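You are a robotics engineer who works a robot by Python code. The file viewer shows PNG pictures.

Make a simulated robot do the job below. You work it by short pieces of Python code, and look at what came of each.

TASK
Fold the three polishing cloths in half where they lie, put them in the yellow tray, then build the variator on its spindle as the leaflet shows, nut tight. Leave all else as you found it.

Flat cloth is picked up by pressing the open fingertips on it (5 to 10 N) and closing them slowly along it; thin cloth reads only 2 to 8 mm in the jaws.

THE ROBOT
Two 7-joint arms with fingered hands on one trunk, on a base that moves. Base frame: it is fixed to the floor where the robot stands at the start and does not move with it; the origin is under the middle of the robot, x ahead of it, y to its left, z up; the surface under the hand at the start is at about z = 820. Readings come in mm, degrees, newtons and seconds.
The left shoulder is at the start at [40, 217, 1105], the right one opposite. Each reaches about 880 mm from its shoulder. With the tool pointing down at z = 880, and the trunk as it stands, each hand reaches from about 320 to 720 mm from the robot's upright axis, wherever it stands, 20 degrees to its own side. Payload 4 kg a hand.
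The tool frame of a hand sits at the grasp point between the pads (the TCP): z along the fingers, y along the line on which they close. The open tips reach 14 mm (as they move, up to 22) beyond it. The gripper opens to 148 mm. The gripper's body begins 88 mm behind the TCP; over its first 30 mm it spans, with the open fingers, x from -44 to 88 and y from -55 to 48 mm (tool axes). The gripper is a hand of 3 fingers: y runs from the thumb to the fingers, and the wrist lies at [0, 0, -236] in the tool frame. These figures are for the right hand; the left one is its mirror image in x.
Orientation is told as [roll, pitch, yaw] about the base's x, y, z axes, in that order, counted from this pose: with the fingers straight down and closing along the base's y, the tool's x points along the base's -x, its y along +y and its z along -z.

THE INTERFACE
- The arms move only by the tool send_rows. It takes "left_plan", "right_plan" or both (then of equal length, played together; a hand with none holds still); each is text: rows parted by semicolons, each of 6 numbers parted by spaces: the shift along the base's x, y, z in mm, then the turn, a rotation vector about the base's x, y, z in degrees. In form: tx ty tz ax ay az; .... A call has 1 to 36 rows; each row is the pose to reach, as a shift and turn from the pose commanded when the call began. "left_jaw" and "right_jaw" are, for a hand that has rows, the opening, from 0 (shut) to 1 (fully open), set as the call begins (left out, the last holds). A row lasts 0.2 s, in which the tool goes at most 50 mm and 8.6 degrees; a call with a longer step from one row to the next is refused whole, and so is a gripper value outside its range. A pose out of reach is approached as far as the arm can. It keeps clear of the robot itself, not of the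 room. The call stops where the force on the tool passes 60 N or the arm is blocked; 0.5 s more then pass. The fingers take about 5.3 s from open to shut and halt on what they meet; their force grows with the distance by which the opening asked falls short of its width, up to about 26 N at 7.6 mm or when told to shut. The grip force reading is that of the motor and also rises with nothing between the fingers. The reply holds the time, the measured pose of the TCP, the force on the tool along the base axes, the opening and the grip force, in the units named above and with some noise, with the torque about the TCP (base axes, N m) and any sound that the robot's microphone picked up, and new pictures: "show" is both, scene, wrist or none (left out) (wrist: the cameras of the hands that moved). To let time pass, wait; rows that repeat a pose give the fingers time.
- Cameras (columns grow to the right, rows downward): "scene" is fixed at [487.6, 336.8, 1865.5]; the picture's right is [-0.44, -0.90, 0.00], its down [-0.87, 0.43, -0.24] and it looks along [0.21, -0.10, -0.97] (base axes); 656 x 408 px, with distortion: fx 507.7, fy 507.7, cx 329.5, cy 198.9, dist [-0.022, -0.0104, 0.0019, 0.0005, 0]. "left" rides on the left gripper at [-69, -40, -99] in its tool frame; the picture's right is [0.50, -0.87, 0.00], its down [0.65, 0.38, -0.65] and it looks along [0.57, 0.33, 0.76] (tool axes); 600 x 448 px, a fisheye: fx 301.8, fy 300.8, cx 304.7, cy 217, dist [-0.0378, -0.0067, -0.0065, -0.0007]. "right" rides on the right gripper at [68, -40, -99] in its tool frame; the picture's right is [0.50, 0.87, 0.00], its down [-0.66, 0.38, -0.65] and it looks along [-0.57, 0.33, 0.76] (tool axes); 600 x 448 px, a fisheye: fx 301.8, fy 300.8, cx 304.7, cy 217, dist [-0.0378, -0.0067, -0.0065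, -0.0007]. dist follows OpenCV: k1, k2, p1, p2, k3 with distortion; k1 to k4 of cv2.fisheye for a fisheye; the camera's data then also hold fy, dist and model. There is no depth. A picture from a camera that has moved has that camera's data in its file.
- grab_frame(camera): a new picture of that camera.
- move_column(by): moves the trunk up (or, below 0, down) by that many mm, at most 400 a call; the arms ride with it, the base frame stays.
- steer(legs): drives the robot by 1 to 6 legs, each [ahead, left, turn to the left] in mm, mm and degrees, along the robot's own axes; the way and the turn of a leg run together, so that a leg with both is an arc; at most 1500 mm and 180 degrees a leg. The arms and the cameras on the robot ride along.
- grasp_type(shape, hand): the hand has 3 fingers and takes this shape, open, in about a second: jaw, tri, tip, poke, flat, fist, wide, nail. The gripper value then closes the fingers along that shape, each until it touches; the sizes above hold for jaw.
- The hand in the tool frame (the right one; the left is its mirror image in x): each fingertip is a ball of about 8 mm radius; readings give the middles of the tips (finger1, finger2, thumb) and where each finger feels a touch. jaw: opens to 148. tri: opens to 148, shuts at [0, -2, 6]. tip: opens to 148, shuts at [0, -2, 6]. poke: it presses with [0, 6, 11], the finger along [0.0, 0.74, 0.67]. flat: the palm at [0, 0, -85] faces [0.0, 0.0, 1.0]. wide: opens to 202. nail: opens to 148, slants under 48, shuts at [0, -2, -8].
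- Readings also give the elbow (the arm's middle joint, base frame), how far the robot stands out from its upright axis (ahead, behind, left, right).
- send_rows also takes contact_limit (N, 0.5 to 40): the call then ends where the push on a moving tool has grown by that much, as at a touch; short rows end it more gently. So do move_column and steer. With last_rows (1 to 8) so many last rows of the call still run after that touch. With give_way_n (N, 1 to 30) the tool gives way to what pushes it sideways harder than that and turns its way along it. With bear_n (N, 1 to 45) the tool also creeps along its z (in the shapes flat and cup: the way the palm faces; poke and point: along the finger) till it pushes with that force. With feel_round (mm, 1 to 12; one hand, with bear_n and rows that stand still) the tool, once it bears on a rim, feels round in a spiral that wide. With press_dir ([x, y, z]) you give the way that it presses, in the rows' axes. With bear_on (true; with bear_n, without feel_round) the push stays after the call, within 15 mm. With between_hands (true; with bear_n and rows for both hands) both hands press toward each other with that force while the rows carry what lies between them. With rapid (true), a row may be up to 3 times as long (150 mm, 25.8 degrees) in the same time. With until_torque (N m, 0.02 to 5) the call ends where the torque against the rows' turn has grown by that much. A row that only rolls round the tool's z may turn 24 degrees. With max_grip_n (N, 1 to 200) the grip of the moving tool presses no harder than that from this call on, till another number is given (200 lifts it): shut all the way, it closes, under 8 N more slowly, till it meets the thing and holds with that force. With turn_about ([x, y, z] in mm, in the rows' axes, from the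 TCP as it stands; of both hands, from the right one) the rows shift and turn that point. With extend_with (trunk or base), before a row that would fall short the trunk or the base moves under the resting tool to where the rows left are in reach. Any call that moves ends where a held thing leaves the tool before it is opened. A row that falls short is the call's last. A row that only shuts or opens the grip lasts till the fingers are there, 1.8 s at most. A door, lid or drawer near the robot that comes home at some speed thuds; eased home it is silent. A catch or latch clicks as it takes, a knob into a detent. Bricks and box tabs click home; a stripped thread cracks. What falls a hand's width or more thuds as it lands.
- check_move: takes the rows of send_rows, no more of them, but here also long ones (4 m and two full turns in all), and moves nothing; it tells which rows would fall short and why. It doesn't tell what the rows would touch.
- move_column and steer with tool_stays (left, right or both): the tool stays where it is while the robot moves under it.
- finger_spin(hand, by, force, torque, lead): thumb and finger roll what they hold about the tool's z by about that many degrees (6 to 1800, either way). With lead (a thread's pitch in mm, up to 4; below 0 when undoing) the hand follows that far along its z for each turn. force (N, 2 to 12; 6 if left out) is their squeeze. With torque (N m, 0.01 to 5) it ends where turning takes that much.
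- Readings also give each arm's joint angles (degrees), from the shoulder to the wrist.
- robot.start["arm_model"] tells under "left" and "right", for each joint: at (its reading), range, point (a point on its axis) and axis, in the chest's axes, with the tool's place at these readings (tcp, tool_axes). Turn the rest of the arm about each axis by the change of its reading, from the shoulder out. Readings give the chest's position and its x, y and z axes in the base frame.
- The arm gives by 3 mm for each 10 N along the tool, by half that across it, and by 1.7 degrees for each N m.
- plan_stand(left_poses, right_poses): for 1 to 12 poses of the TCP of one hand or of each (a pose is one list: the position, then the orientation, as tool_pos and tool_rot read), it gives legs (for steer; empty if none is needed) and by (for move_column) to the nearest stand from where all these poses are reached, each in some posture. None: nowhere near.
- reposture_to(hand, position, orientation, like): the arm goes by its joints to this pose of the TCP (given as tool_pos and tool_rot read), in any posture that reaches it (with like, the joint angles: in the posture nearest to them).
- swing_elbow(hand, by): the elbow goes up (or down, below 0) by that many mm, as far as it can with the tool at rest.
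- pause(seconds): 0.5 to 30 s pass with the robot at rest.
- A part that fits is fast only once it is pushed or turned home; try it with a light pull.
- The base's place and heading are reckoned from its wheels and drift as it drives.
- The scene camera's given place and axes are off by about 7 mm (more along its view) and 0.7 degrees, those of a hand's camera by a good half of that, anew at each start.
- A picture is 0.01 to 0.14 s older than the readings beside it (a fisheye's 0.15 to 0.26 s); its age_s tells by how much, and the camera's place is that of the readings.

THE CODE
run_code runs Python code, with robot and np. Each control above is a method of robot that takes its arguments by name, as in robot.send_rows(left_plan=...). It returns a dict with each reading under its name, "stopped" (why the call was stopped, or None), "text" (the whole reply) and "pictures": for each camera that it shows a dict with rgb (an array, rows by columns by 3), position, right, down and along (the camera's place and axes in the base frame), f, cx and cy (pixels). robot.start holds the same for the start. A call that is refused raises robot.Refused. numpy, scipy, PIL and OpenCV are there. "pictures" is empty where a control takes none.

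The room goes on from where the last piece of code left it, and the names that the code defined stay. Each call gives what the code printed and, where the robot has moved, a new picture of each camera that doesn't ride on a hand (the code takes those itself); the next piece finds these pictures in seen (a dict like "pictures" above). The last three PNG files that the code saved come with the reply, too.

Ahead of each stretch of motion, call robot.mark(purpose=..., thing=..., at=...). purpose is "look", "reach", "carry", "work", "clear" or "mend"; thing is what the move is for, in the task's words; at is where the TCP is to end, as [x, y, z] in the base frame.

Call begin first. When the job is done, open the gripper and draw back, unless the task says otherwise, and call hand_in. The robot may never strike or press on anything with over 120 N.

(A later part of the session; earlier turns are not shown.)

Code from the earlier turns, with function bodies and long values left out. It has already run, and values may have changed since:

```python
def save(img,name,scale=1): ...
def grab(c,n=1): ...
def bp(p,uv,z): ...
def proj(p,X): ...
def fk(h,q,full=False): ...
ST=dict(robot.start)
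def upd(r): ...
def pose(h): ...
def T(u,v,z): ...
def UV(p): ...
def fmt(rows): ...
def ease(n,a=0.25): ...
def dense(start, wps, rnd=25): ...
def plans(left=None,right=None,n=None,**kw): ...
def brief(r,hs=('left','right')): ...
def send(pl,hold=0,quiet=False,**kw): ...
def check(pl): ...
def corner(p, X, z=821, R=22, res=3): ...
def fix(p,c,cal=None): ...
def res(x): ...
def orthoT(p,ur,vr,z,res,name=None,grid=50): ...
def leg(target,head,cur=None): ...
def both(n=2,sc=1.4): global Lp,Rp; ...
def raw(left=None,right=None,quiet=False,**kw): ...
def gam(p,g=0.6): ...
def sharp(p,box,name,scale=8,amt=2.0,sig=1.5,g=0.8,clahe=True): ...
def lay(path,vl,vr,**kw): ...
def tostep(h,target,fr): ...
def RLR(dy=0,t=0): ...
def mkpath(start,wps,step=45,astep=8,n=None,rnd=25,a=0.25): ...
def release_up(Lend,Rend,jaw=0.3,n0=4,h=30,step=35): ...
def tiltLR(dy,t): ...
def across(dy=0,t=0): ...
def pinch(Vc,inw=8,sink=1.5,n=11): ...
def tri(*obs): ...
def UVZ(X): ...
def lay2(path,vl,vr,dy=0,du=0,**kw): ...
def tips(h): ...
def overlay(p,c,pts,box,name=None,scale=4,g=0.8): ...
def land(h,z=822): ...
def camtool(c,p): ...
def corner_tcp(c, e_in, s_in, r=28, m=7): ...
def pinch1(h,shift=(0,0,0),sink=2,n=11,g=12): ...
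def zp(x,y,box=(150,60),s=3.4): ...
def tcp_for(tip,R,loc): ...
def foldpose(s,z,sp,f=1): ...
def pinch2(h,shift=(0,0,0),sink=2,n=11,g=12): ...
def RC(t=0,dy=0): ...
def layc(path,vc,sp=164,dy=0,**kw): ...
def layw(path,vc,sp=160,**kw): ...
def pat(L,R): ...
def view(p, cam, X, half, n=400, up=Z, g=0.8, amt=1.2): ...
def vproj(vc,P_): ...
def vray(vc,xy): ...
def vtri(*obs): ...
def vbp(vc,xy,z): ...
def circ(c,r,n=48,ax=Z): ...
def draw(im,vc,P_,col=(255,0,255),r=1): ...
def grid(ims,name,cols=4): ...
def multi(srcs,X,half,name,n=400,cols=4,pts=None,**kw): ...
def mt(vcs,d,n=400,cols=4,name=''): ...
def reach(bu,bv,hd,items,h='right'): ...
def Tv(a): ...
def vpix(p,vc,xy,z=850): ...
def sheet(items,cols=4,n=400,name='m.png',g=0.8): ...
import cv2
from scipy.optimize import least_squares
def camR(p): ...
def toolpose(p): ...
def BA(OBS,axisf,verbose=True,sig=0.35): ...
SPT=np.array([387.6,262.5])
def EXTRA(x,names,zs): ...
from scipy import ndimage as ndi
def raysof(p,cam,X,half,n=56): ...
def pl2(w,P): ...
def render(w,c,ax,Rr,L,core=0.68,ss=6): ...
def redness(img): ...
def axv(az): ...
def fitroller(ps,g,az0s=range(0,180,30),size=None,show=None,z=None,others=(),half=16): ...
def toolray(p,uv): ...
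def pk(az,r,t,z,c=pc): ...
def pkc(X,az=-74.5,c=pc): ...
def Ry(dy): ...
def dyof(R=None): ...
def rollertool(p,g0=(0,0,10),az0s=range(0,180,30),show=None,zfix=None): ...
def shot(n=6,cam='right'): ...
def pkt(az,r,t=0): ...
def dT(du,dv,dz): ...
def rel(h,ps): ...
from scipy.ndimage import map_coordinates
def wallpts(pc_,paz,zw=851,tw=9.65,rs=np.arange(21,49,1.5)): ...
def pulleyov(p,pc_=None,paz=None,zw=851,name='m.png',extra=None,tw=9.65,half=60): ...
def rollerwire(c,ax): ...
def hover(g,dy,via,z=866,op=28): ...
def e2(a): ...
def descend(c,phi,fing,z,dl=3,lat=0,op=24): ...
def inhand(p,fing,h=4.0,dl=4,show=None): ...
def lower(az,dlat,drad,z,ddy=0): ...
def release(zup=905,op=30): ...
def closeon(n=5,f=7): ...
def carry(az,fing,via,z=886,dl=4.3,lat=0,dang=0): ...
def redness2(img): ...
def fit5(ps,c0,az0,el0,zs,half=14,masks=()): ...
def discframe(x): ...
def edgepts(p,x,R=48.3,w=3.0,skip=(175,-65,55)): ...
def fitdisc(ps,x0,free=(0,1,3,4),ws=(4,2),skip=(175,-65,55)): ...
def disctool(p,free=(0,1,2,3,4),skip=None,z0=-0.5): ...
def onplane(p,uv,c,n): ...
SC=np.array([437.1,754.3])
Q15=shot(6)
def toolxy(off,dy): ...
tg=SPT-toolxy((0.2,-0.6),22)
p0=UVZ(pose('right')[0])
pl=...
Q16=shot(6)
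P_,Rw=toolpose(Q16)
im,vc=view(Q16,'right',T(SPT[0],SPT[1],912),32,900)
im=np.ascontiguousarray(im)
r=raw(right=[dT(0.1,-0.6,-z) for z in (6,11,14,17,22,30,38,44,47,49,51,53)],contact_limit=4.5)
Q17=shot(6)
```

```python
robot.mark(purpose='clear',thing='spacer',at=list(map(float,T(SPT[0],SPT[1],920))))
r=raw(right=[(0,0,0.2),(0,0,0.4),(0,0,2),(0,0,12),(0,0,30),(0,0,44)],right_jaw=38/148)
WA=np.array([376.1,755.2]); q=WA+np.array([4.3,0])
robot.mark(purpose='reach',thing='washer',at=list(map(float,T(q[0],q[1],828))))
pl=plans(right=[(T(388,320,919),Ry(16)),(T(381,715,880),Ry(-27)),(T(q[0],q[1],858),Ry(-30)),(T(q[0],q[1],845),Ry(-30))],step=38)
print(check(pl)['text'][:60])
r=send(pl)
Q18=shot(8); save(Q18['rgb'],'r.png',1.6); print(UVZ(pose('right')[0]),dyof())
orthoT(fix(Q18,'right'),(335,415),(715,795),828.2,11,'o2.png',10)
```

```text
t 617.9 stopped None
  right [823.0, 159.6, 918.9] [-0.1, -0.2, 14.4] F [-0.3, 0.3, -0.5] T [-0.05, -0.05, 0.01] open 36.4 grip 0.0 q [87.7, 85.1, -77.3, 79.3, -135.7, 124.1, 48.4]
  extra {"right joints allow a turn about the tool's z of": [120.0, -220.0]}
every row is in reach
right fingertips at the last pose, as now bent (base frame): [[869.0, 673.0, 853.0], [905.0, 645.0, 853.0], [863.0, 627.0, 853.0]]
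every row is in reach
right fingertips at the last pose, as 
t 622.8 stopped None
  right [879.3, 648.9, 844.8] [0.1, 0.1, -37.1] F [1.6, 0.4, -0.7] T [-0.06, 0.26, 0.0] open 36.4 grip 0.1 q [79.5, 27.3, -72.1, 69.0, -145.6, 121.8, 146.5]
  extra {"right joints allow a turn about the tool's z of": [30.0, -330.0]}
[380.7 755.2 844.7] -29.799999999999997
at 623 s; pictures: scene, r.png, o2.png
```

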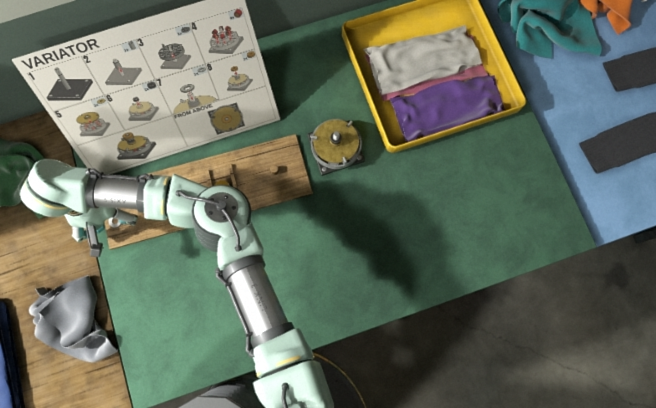

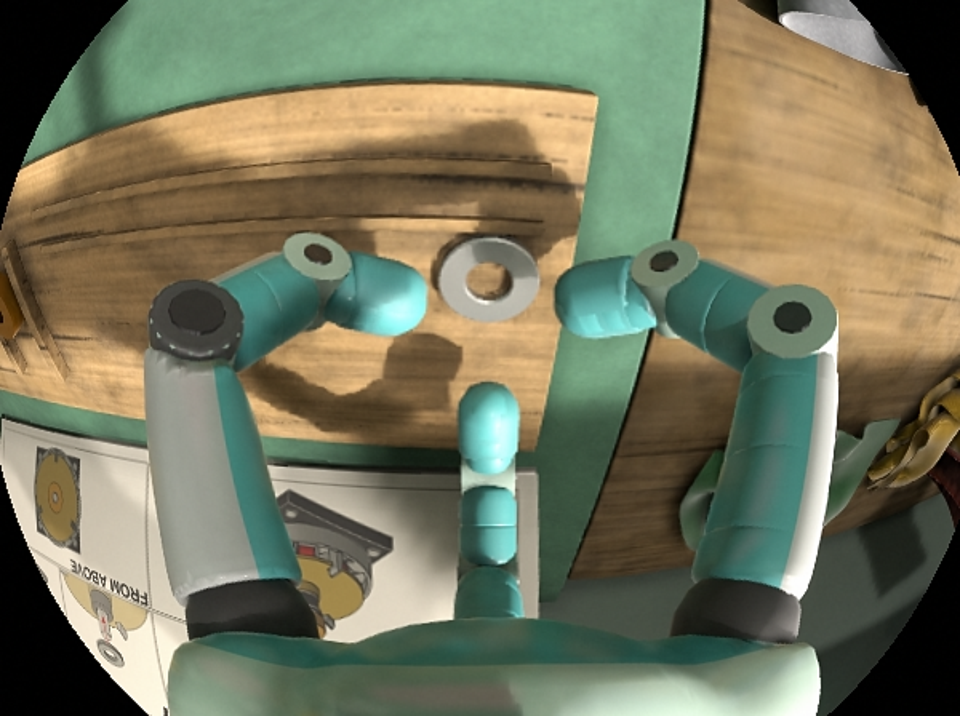

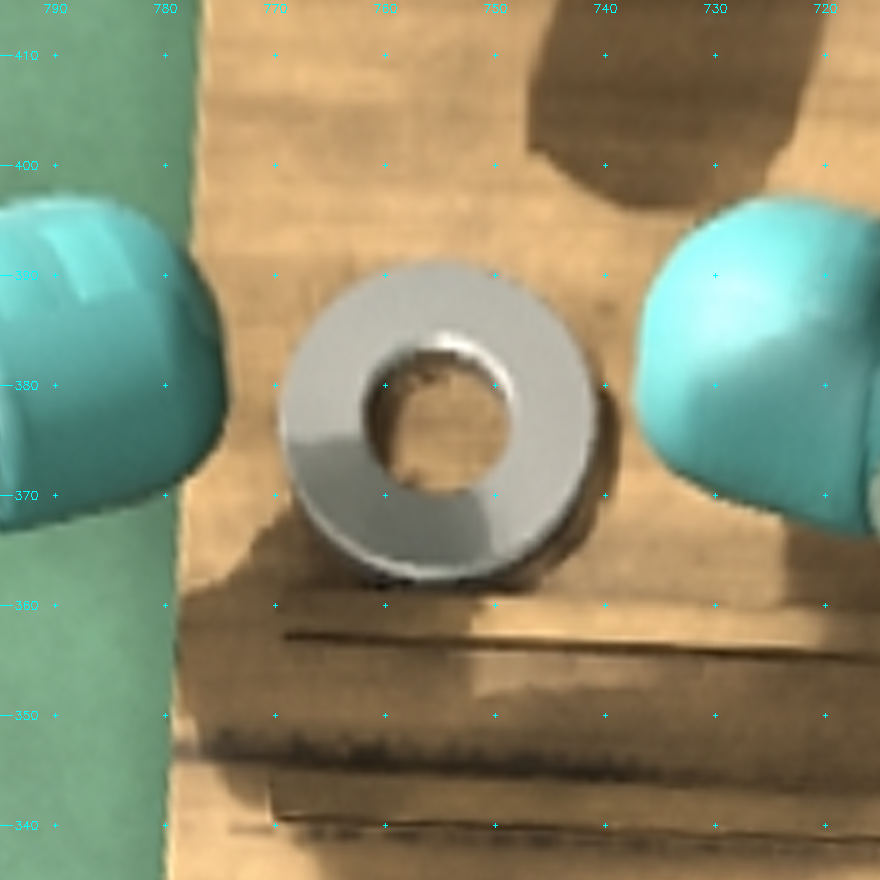

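```python
pl=plans(right=[(T(380.8,755.2,833),Ry(-30))],step=7)
r=send(pl)
r=raw(right=[(0,0,-z) for z in (2,4,5.5,7,8.5)],contact_limit=3); print(UVZ(pose('right')[0]),r['right_fingertips'])
if pose('right')[0][2]<830:
    r=raw(right=[(0,0,0)]*6,right_jaw=0,max_grip_n=5,bear_n=3); print(r['right_fingertips'],UVZ(pose('right')[0]))
Q19=shot(6); save(Q19['rgb'][130:310,190:420],'r.png',4); print(ST['right_touch'],ST['right_fingertips'],ST['right_opening'],ST['right_ft_force'])
```

```text
t 624.3 stopped None
  right [879.7, 648.7, 833.9] [0.0, 0.1, -37.1] F [1.6, 0.7, -0.1] T [-0.11, 0.29, -0.01] open 36.4 grip 0.0 q [78.3, 27.2, -71.8, 68.7, -145.8, 120.7, 146.8]
  extra {"right joints allow a turn about the tool's z of": [30.0, -330.0]}
t 626.0 stopped stopped in row 5 (right hand): the force on the tool changed by as much as was asked; the commanded pose now lies on the row's line, as far along as the tool got
  right [879.9, 648.5, 827.5] [0.0, 0.1, -37.6] F [-0.1, -0.5, 1.0] T [0.04, 0.01, -0.02] open 38.4 grip 0.1 q [77.6, 27.0, -71.7, 68.4, -146.0, 120.1, 147.3]
  extra {'right_touch': [None, [-19.4, 9.6, -0.1], [-0.2, -27.2, 0.0]], "right joints allow a turn about the tool's z of": [30.0, -330.0], 'stopped in row 5 (right hand)': "the force on the tool changed by as much as was asked; the commanded pose now lies on the row's line, as far along as the tool got"}
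[381.4 755.  827.5] [[23.6, 13.7, -7.7], [-23.4, 14.3, -7.1], [-0.1, -26.8, -8.3]]
t 628.2 stopped None
  right [879.3, 648.8, 827.5] [0.0, 0.0, -37.6] F [0.2, -1.5, 2.7] T [0.07, 0.02, 0.02] open 23.8 grip 5.2 q [77.6, 27.0, -71.7, 68.4, -146.0, 120.1, 147.4]
  extra {'left_mean force': [2.9, 4.5, 2.52], 'right_mean force': [0.63, -0.63, 2.92], 'right_touch': [[14.5, 6.3, -3.2], [-7.8, 3.6, -3.9], [0.6, -17.0, -3.5]], "right joints allow a turn about the tool's z of": [30.0, -330.0]}
[[19.9, 10.4, -7.7], [-11.6, 7.1, -7.4], [-0.1, -22.0, -7.8]] [380.7 755.3 827.5]
[[15.1, 6.5, -2.4], [-8.0, 3.8, -4.0], [1.4, -16.2, -1.7]] [[19.9, 10.4, -7.7], [-11.6, 7.1, -7.4], [-0.1, -22.0, -7.8]] 23.7 [0.1, -1.3, 2.7]
at 629 s; pictures: scene, r.png
```

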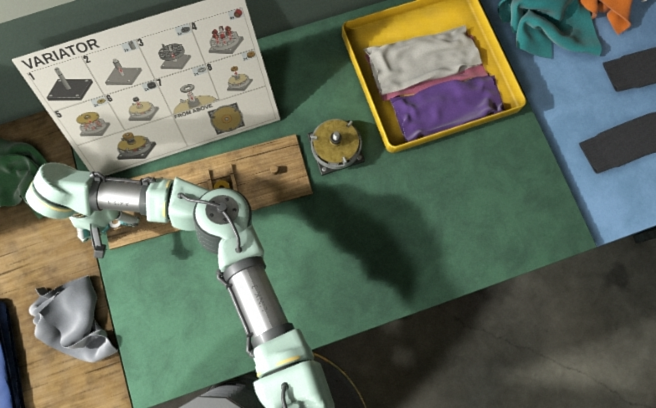

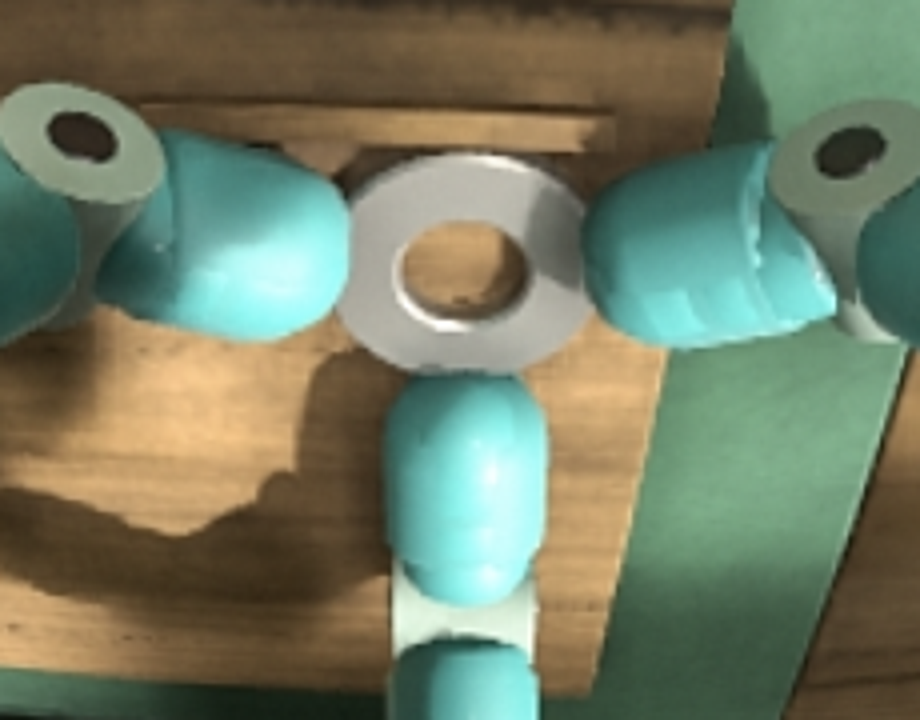

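```python
robot.mark(purpose='carry',thing='washer',at=list(map(float,T(SPT[0],SPT[1],889))))
r=raw(right=[(0,0,z) for z in (4,10)])
Q20=shot(6); save(Q20['rgb'][130:310,190:420],'r.png',4); print(r.get('right_touch'),ST['right_touch'],ST['right_fingertips'],ST['right_opening'],ST['right_ft_force'])
```

```text
t 629.7 stopped None
  right [878.9, 648.4, 835.3] [0.0, 0.1, -37.6] F [-0.2, 0.0, -1.4] T [-0.01, -0.05, -0.01] open 22.8 grip 4.8 q [78.5, 27.3, -71.9, 68.9, -145.8, 120.9, 147.3]
  extra {'right_touch': [[16.6, 7.1, -0.5], [-8.3, 4.3, -1.0], [2.0, -17.5, -0.8]], "right joints allow a turn about the tool's z of": [30.0, -330.0]}
[[16.6, 7.1, -0.5], [-8.3, 4.3, -1.0], [2.0, -17.5, -0.8]] [[16.3, 7.6, -1.3], [-8.1, 3.6, -1.1], [2.2, -17.9, -1.2]] [[19.9, 10.4, -7.7], [-12.7, 7.5, -8.8], [-0.1, -22.0, -7.8]] 23.0 [-0.1, -0.4, -1.3]
at 630 s; pictures: scene, r.png
```

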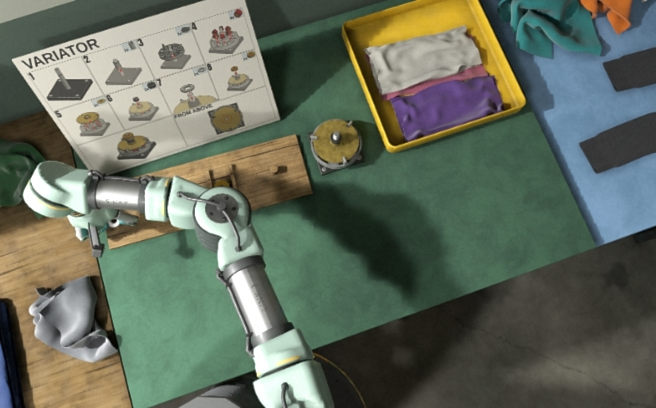

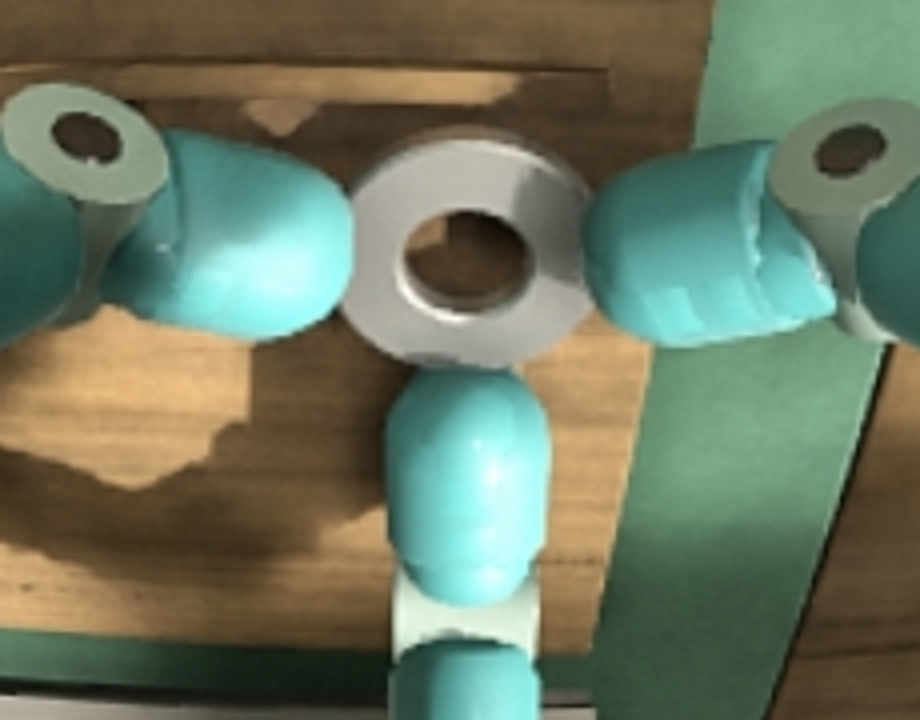

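```python
def ringfit(p,c0,rs,free=(0,1,2,3,4),w=1.5,show=None,sign=(1,-1),n0=None):
    pf=fix(p,'right'); I=cv2.cvtColor(p['rgb'].astype(np.uint8),cv2.COLOR_RGB2LAB).astype(np.float32); B=p['rgb'].astype(np.float32)
    x=np.array(list(UVZ(c0))+[0,0,0.])
    for it in range(3):
        c,n,e1,e2_=discframe(x); E=[]
        for R,sg in zip(rs,sign):
            for az in np.arange(0,360,6.):
                d=np.cos(np.radians(az))*e1+np.sin(np.radians(az))*e2_; rr=np.arange(R-w,R+w+.01,0.1); uv=np.array(proj(pf,c+rr[:,None]*d))
                col=np.stack([map_coordinates(B[...,k],[uv[:,1],uv[:,0]],order=1) for k in range(3)],1)
                if (col[:,2]>col[:,0]*1.15).any(): continue
                g=-sg*np.gradient(ndi.gaussian_filter1d(col[:,2],2)); i=np.argmax(g)
                if 1<i<len(rr)-2 and g[i]>2: E.append((R,uv[i]))
        C=np.array(pf['position']); D=np.array([bp(pf,q_,800)-C for R,q_ in E]); Rr=np.array([R for R,q_ in E])
        def f(y):
            xx=x.copy(); xx[list(free)]=y; c,n,_,_=discframe(xx); s=((c-C)@n)/(D@n); return np.linalg.norm(C+s[:,None]*D-c,axis=1)-Rr
        s=least_squares(f,x[list(free)],loss='soft_l1',f_scale=0.2); x[list(free)]=s.x
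    c,n,_,_=discframe(x); P,Rw=toolpose(p)
    print('ring',np.round(x[:3],1),'tool c',np.round(Rw.T@(c-P),2),'n',np.round(np.degrees(Rw.T@n)[:2],1),len(E),np.median(abs(s.fun)).round(2))
    if show is not None:
        im,vc=view(p,'right',c,22,600); im=np.ascontiguousarray(im)
        for R in rs: draw(im,vc,circ(c,R,60,n))
        show.append(im)
    return x
r=robot.pause(seconds=2); upd(r); Q21=grab('right',8); print(r.get('right_touch'),r['right_opening'],r['right_grip_force'])
sh=[]
for p,z in ((Q19,-1),(Q20,0.5),(Q21,0.5)):
    P_,Rw=toolpose(p); ringfit(p,P_+Rw@np.array([4.5,-2.6,z]),(14,6.7),show=sh)
grid(sh,'m.png',3)
```

```text
[[14.8, 7.1, -0.6], [-7.8, 5.2, -1.8], [2.1, -16.5, -2.0]] 23.0 4.0
ring [375.4 755.6 829.7] tool c [ 5.14 -2.85 -2.45] n [ 0.9 -0.6] 94 0.2
ring [375.1 755.6 836.8] tool c [ 5.78 -2.88 -1.56] n [ 3.  -1.7] 94 0.21
ring [376.3 755.9 836.2] tool c [ 4.92 -2.01 -1.11] n [-0.2  2.1] 94 0.3
at 632 s; pictures: scene, m.png
```

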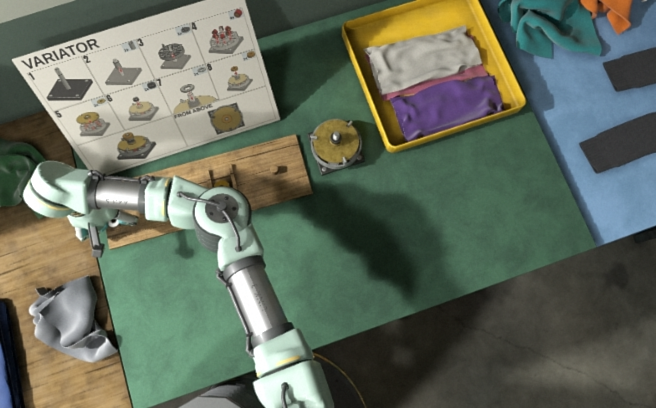

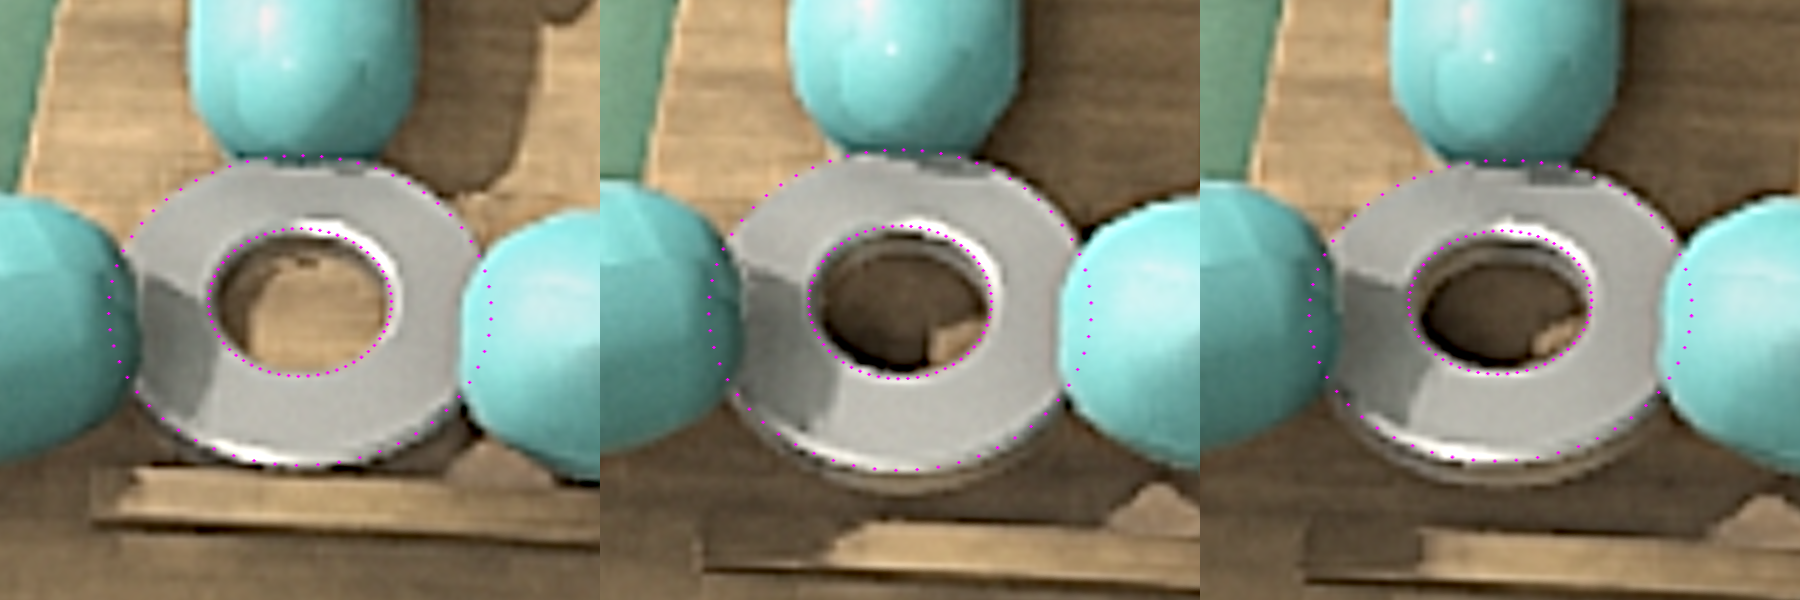

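```python
def cr(p): return p['rgb'][155:235,262:352].astype(np.float32)
save(np.hstack([cr(Q19),cr(Q20),cr(Q21)]).astype(np.uint8),'r.png',6)
for a,b in ((Q19,Q20),(Q20,Q21)):
    A=a['rgb'][160:225,280:335,2].astype(np.float32);B=b['rgb'][160:225,280:335,2].astype(np.float32)
    W=np.eye(2,3,dtype=np.float32); cc,W=cv2.findTransformECC(A,B,W,cv2.MOTION_AFFINE); print(np.round(W,3),np.round(W@np.array([27,33,1])-[27,33],2))
```

```text
[[ 0.993  0.026 -0.8  ]
 [-0.011  1.05  -4.489]] [-0.14 -3.14]
[[ 1.008e+00 -3.200e-02  1.981e+00]
 [ 1.000e-03  9.370e-01  3.559e+00]] [1.14 1.51]
at 632 s; pictures: r.png
```

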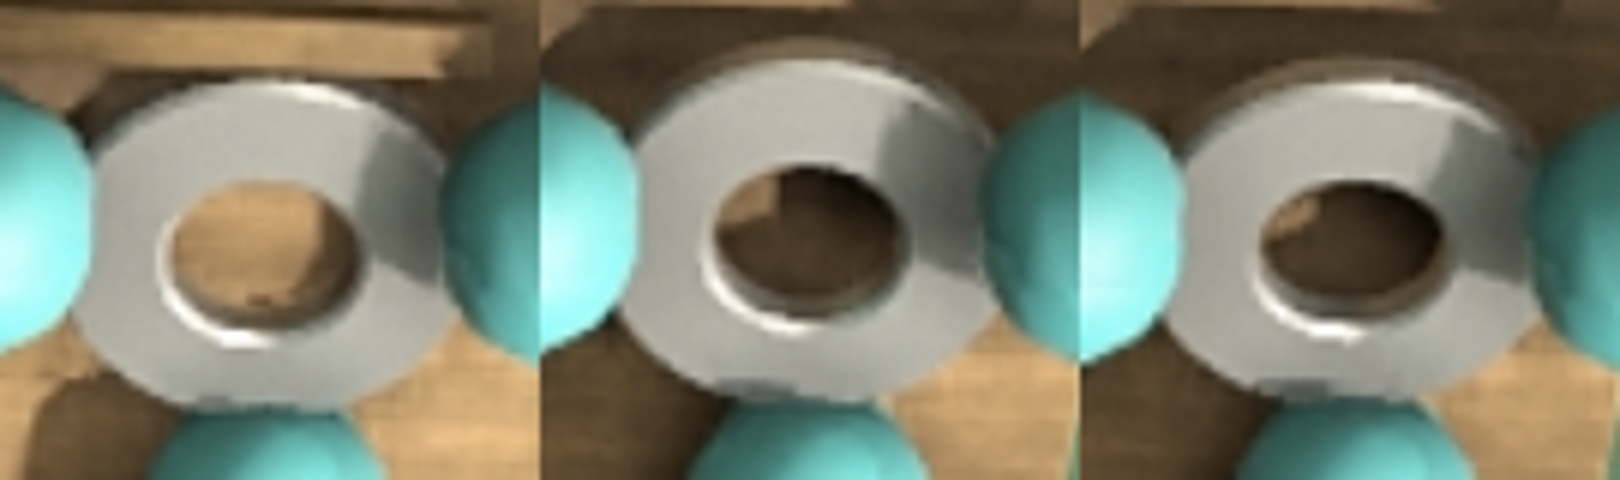

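```python
r=robot.pause(seconds=2); upd(r); Q22=grab('right',8); print(r.get('right_touch'),r['right_opening'],r['right_grip_force'],r['right_fingertips'])
save(np.hstack([cr(Q20),cr(Q21),cr(Q22)]).astype(np.uint8),'r.png',6)
def ecc(a,b):
    A=a['rgb'][160:225,280:335,2].astype(np.float32);B=b['rgb'][160:225,280:335,2].astype(np.float32)
    W=np.eye(2,3,dtype=np.float32); cc,W=cv2.findTransformECC(A,B,W,cv2.MOTION_AFFINE); print(np.round(W,3).tolist(),np.round(W@np.array([27,33,1])-[27,33],2))
ecc(Q21,Q22)
P_,Rw=toolpose(Q22); xw=ringfit(Q22,P_+Rw@np.array([4.9,-2.2,-1]),(14,6.7))
```

```text
[[15.2, 6.8, -2.2], [-8.2, 5.4, -1.1], [2.1, -16.2, -1.8]] 23.7 3.7 [[18.7, 12.1, -8.7], [-12.1, 7.7, -8.5], [-0.5, -22.1, -7.9]]
[[1.0, 0.008999999612569809, -0.4909999966621399], [0.009999999776482582, 1.0089999437332153, -0.7269999980926514]] [-0.2  -0.16]
ring [376.4 755.9 836. ] tool c [ 4.8  -1.99 -0.9 ] n [0.3 0.1] 92 0.29
at 634 s; pictures: scene, r.png
```

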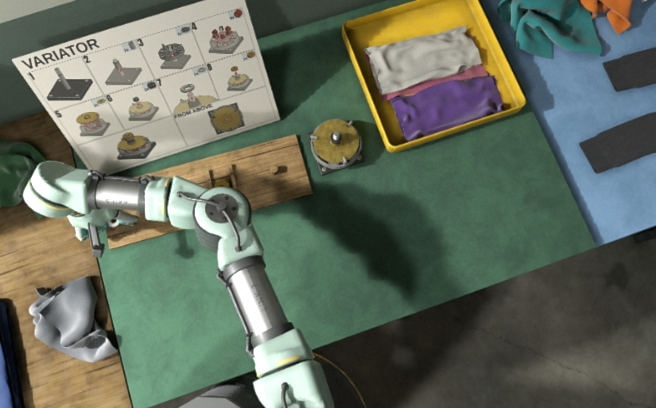

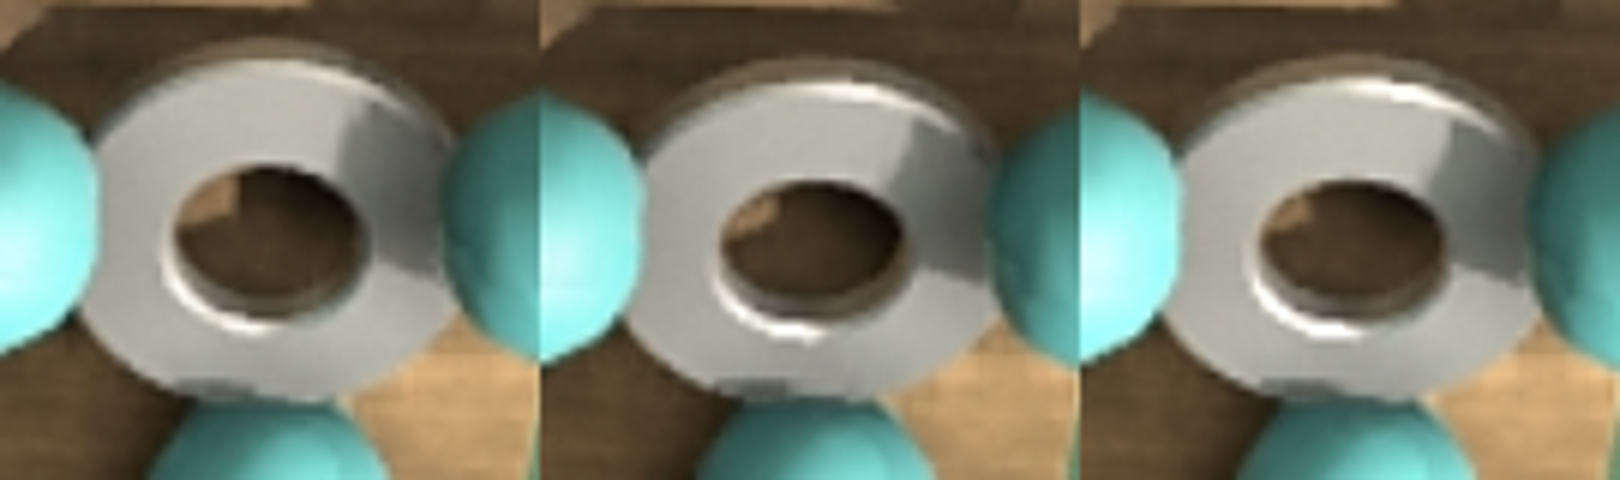

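```python
dyW=-15; tg=SPT-toolxy((4.9,-2.2),dyW)
p0=UVZ(pose('right')[0])
pl=plans(right=[(T(p0[0],p0[1]-3,858),Ry(-30)),(T(382,700,872),Ry(-29)),(T(388,420,895),Ry(-20)),(T(390,335,922),Ry(-16)),(T(tg[0],tg[1]+12,924),Ry(dyW)),(T(tg[0],tg[1],922),Ry(dyW))],step=26)
r=send(pl)
Q23=shot(8); print(UVZ(pose('right')[0]),tg)
P_,Rw=toolpose(Q23); xw=ringfit(Q23,P_+Rw@np.array([4.9,-2.2,-1]),(14,6.7)); ecc(Q22,Q23) if False else None
im,vc=view(Q23,'right',T(SPT[0],SPT[1],912),32,900); im=np.ascontiguousarray(im)
for z in (907.5,885.5): draw(im,vc,circ(T(SPT[0],SPT[1],z),6 if z<900 else 5))
draw(im,vc,circ(T(SPT[0],SPT[1],885.5),10.7))
for R in (14,6.7): draw(im,vc,circ(P_+Rw@np.array([4.9,-2.2,-1]),R),(0,255,255))
save(im,'m.png')
```

```text
t 640.4 stopped None
  right [828.8, 159.1, 922.1] [0.1, -0.2, -22.4] F [-0.7, 0.4, -0.5] T [-0.07, -0.13, 0.01] open 23.7 grip 3.2 q [87.7, 83.9, -75.8, 77.4, -137.5, 126.2, 83.1]
  extra {'right_touch': [[15.0, 7.3, -2.2], [-8.1, 6.1, -0.9], [2.8, -16.9, -1.9]], "right joints allow a turn about the tool's z of": [90.0, -250.0]}
[392.8 263.4 922.1] [392.90243845 263.3568235 ]
ring [387.7 263.1 923.1] tool c [ 5.11 -1.91 -1.32] n [0.1 0.3] 78 0.1
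at 641 s; pictures: scene, m.png
```

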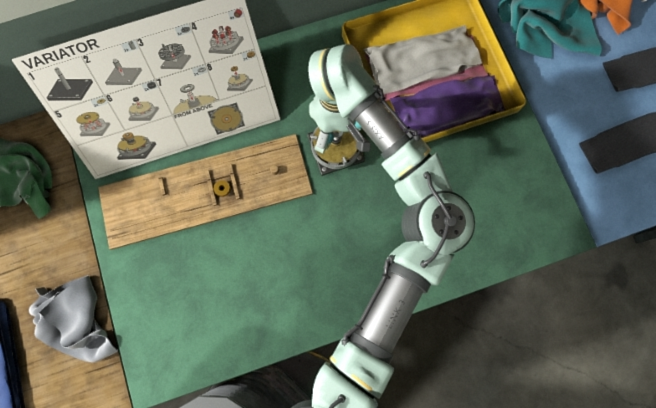

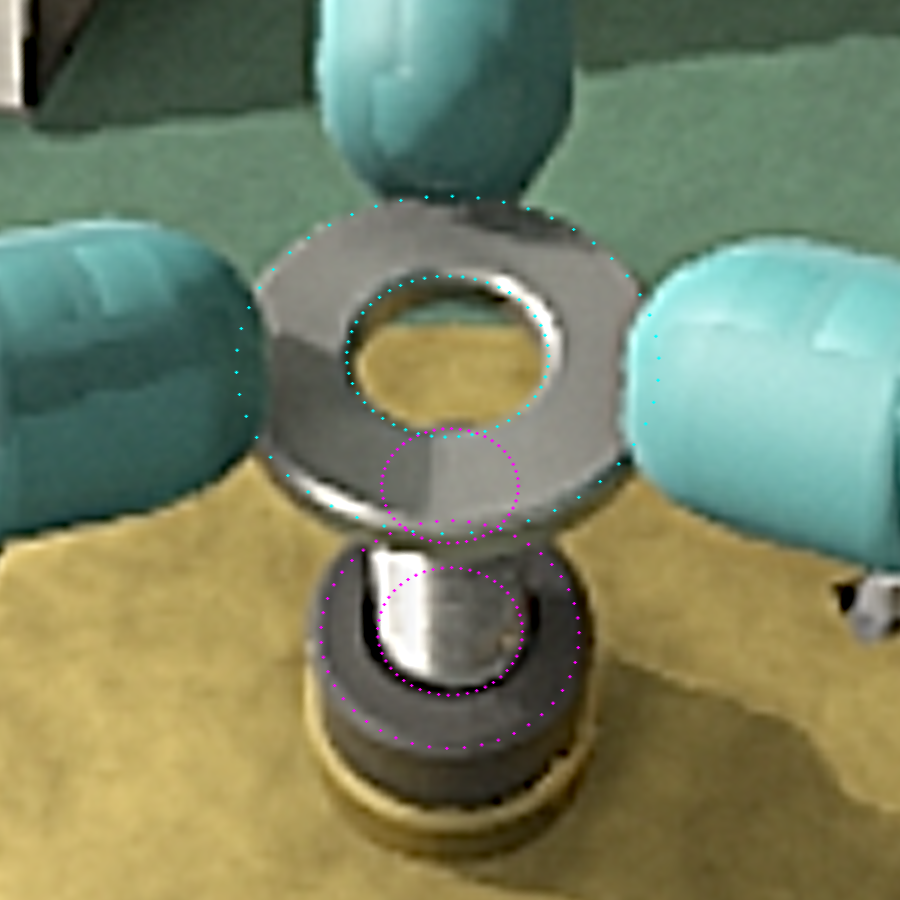

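```python
r=raw(right=[dT(0,-0.1,-z) for z in (5,9,11,13,16,22,28,31,33,34.5,36)],contact_limit=3)
print(UVZ(pose('right')[0]))
Q24=shot(6); save(Q24['rgb'][100:340,170:440],'r.png',3.5); print(ST['right_ft_force'],ST['right_touch'])
```

```text
t 643.9 stopped stopped in row 11 (right hand): the force on the tool changed by as much as was asked; the commanded pose now lies on the row's line, as far along as the tool got
  right [828.8, 159.3, 889.5] [0.1, -0.1, -22.1] F [0.3, -0.8, 0.2] T [0.11, 0.07, 0.0] open 24.1 grip 4.3 q [82.1, 84.5, -75.9, 78.0, -131.7, 117.7, 87.9]
  extra {'right_touch': [[15.2, 7.0, -1.9], [-7.1, 5.0, -2.3], [2.0, -16.5, -1.9]], "right joints allow a turn about the tool's z of": [80.0, -260.0], 'stopped in row 11 (right hand)': "the force on the tool changed by as much as was asked; the commanded pose now lies on the row's line, as far along as the tool got"}
[392.8 263.3 889.5]
[0.5, -0.7, 0.2] [[15.0, 7.4, -1.7], [-7.6, 4.0, -2.3], [2.5, -16.8, -2.2]]
at 644 s; pictures: scene, r.png
```

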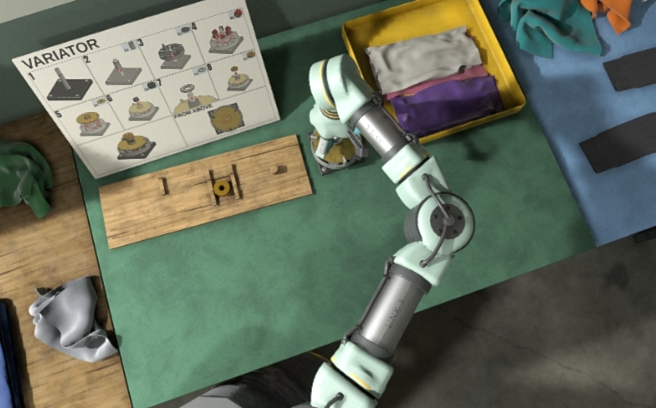

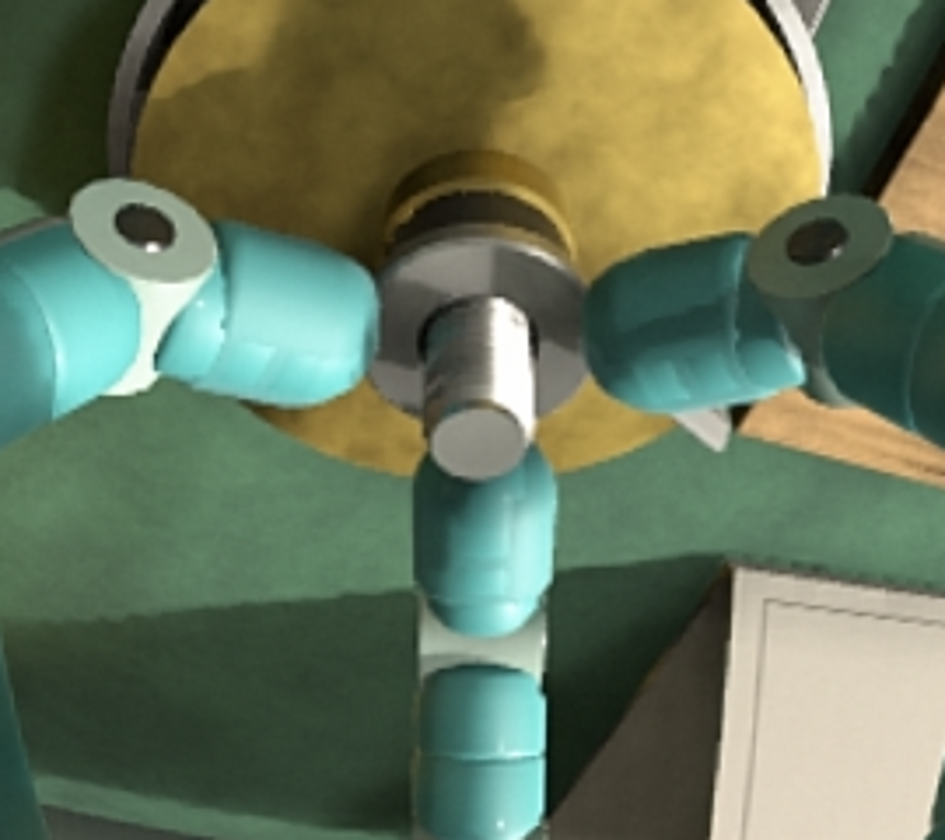

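```python
robot.mark(purpose='clear',thing='washer',at=list(map(float,T(SPT[0]+2,SPT[1],920))))
r=raw(right=[(0,0,0),(0,0,0),dT(-1,0,0),dT(-2,0,2),dT(-3,0,12),dT(-3,0,24),dT(-3,0,31)],right_jaw=44/148)
Q25=shot(6); save(Q25['rgb'][70:300,170:440],'o1.png',3.5)
NU=np.array([371.5,521.5])
robot.mark(purpose='reach',thing='nut',at=list(map(float,T(NU[0],NU[1],838))))
pl=plans(right=[(T(386,320,920),Ry(-18)),(T(373,490,885),Ry(-29)),(T(NU[0],NU[1],870),Ry(-30)),(T(NU[0],NU[1],856),Ry(-30))],step=34)
r=send(pl)
Q26=shot(8); save(Q26['rgb'],'r.png',1.6); print(UVZ(pose('right')[0]),dyof(),ST['right_fingertips'])
orthoT(fix(Q26,'right'),(300,420),(470,570),836,8,'o2.png',10)
```

```text
t 646.9 stopped None
  right [826.0, 159.8, 920.0] [0.1, -0.1, -22.1] F [0.2, -0.8, -1.1] T [0.16, 0.03, -0.01] open 43.0 grip 0.0 q [86.3, 84.4, -74.7, 78.2, -137.2, 125.9, 83.3]
  extra {"right joints allow a turn about the tool's z of": [90.0, -250.0]}
t 649.9 stopped None
  right [839.8, 418.3, 856.4] [-0.1, 0.0, -37.1] F [0.5, -0.8, -0.1] T [0.14, 0.05, -0.01] open 43.0 grip 0.0 q [73.6, 61.4, -67.5, 95.4, -139.4, 122.3, 138.9]
  extra {"right joints allow a turn about the tool's z of": [50.0, -320.0]}
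[370.8 522.1 856.4] -29.700000000000003 [[25.3, 15.4, -8.2], [-26.3, 15.2, -7.9], [0.7, -30.3, -7.9]]
at 650 s; pictures: scene, o1.png, r.png, o2.png
```

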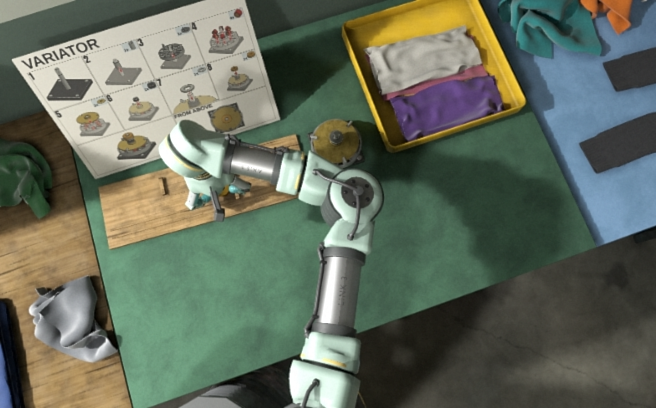

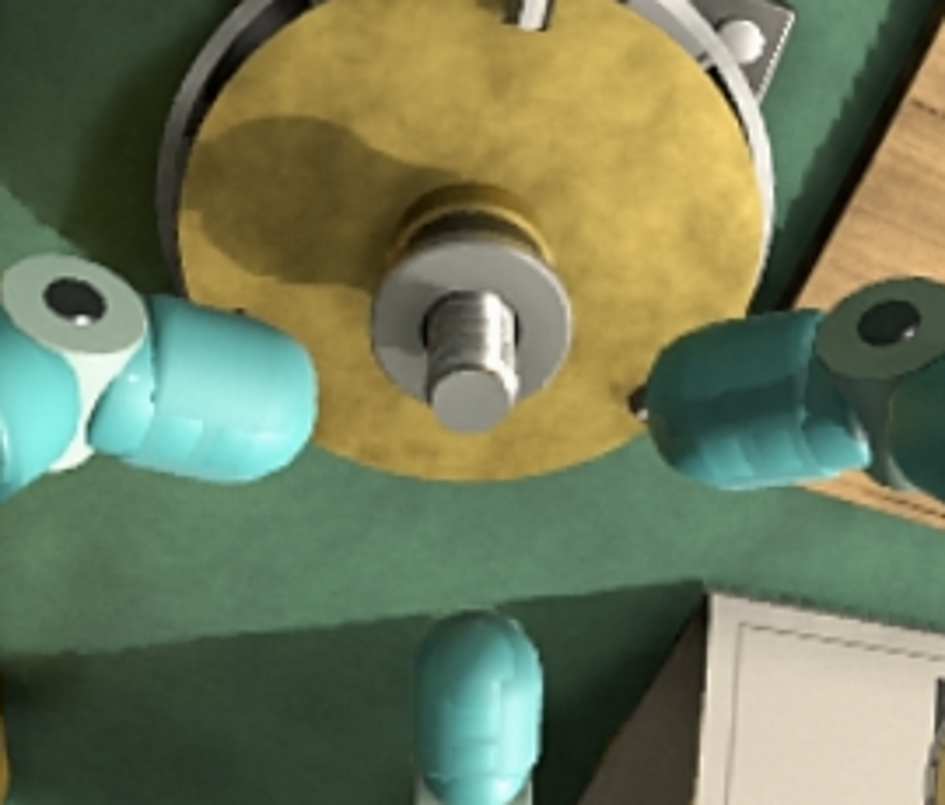

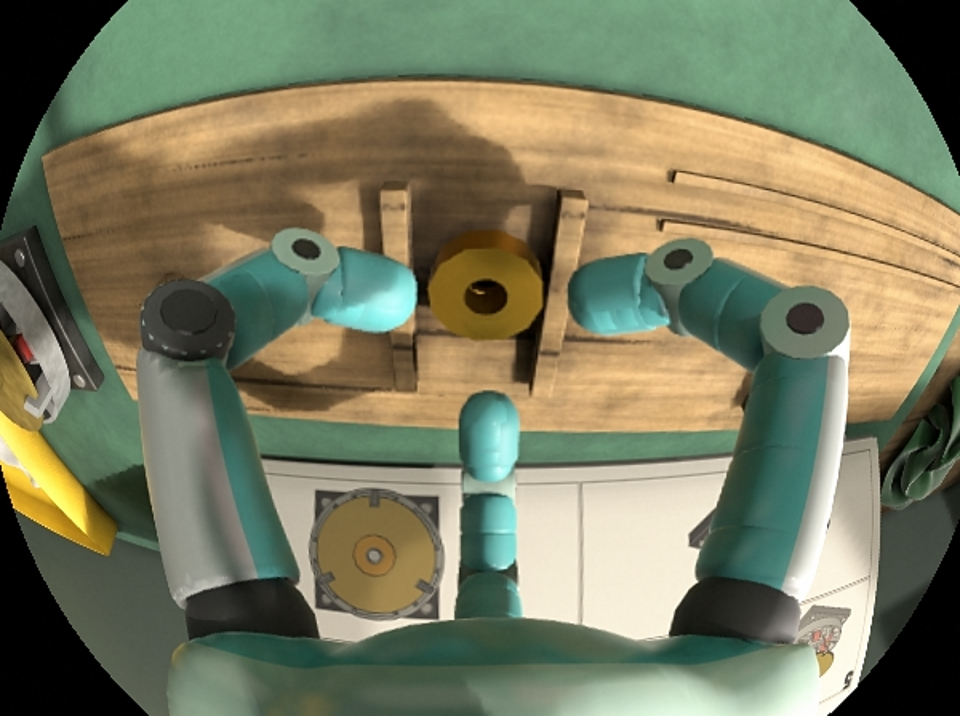

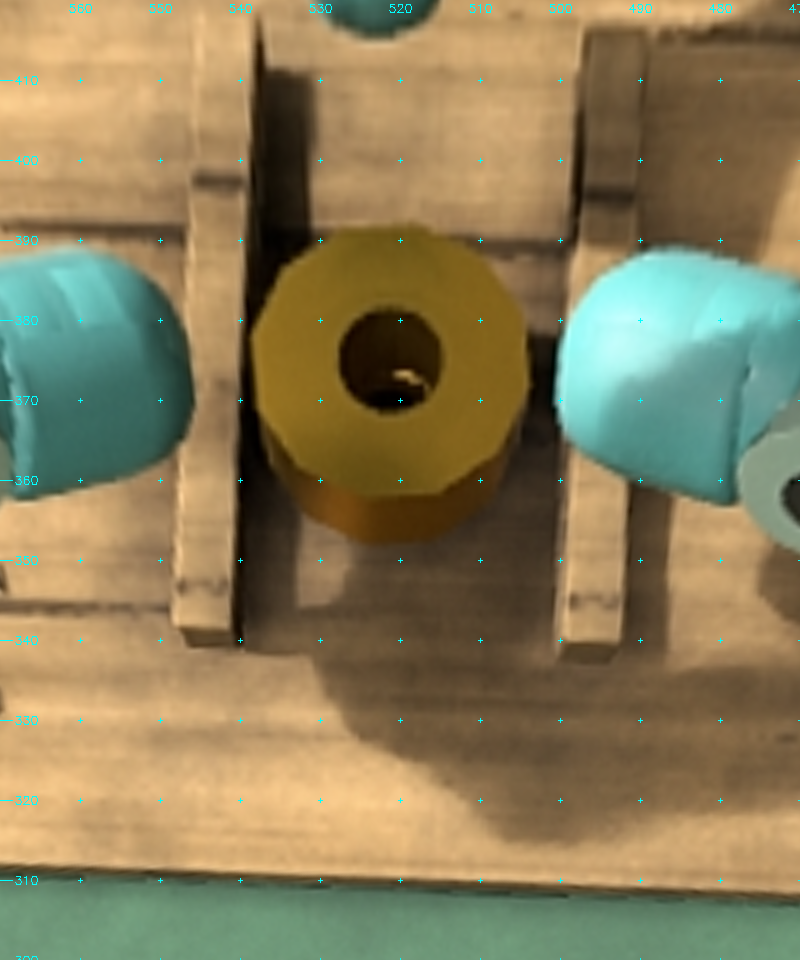

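```python
pl=plans(right=[(T(371,521.3,838.3),Ry(-30))],step=6)
r=send(pl,contact_limit=3)
if not r['stopped']:
    robot.mark(purpose='work',thing='nut',at=list(map(float,T(337.5,522,838.3))))
    pl=plans(right=[(T(337.5,522.0,838.3),Ry(-30))],step=5)
    r=send(pl,contact_limit=6)
Q27=shot(6); save(Q27['rgb'][90:330,170:440],'r.png',3.5); print(UVZ(pose('right')[0]),ST['right_ft_force'])
orthoT(fix(Q27,'right'),(300,400),(470,570),840.7,8,'o2.png',10)
```

```text
t 652.5 stopped None
  right [840.4, 417.0, 838.5] [-0.2, 0.0, -37.5] F [0.4, 0.3, 0.1] T [-0.06, 0.07, 0.03] open 43.0 grip 0.1 q [70.9, 61.3, -66.8, 95.0, -139.3, 119.7, 140.2]
  extra {"right joints allow a turn about the tool's z of": [50.0, -320.0]}
t 654.8 stopped None
  right [806.6, 422.9, 838.1] [0.3, 0.1, -37.5] F [0.9, -0.1, 0.3] T [0.02, 0.05, -0.02] open 42.7 grip 0.1 q [69.8, 64.3, -67.0, 104.1, -137.4, 118.3, 147.3]
  extra {'right_touch': [None, [-21.5, 10.9, -4.9], None], "right joints allow a turn about the tool's z of": [40.0, -330.0]}
[337.1 521.8 838. ] [0.4, -0.1, -0.3]
at 655 s; pictures: scene, r.png, o2.png
```

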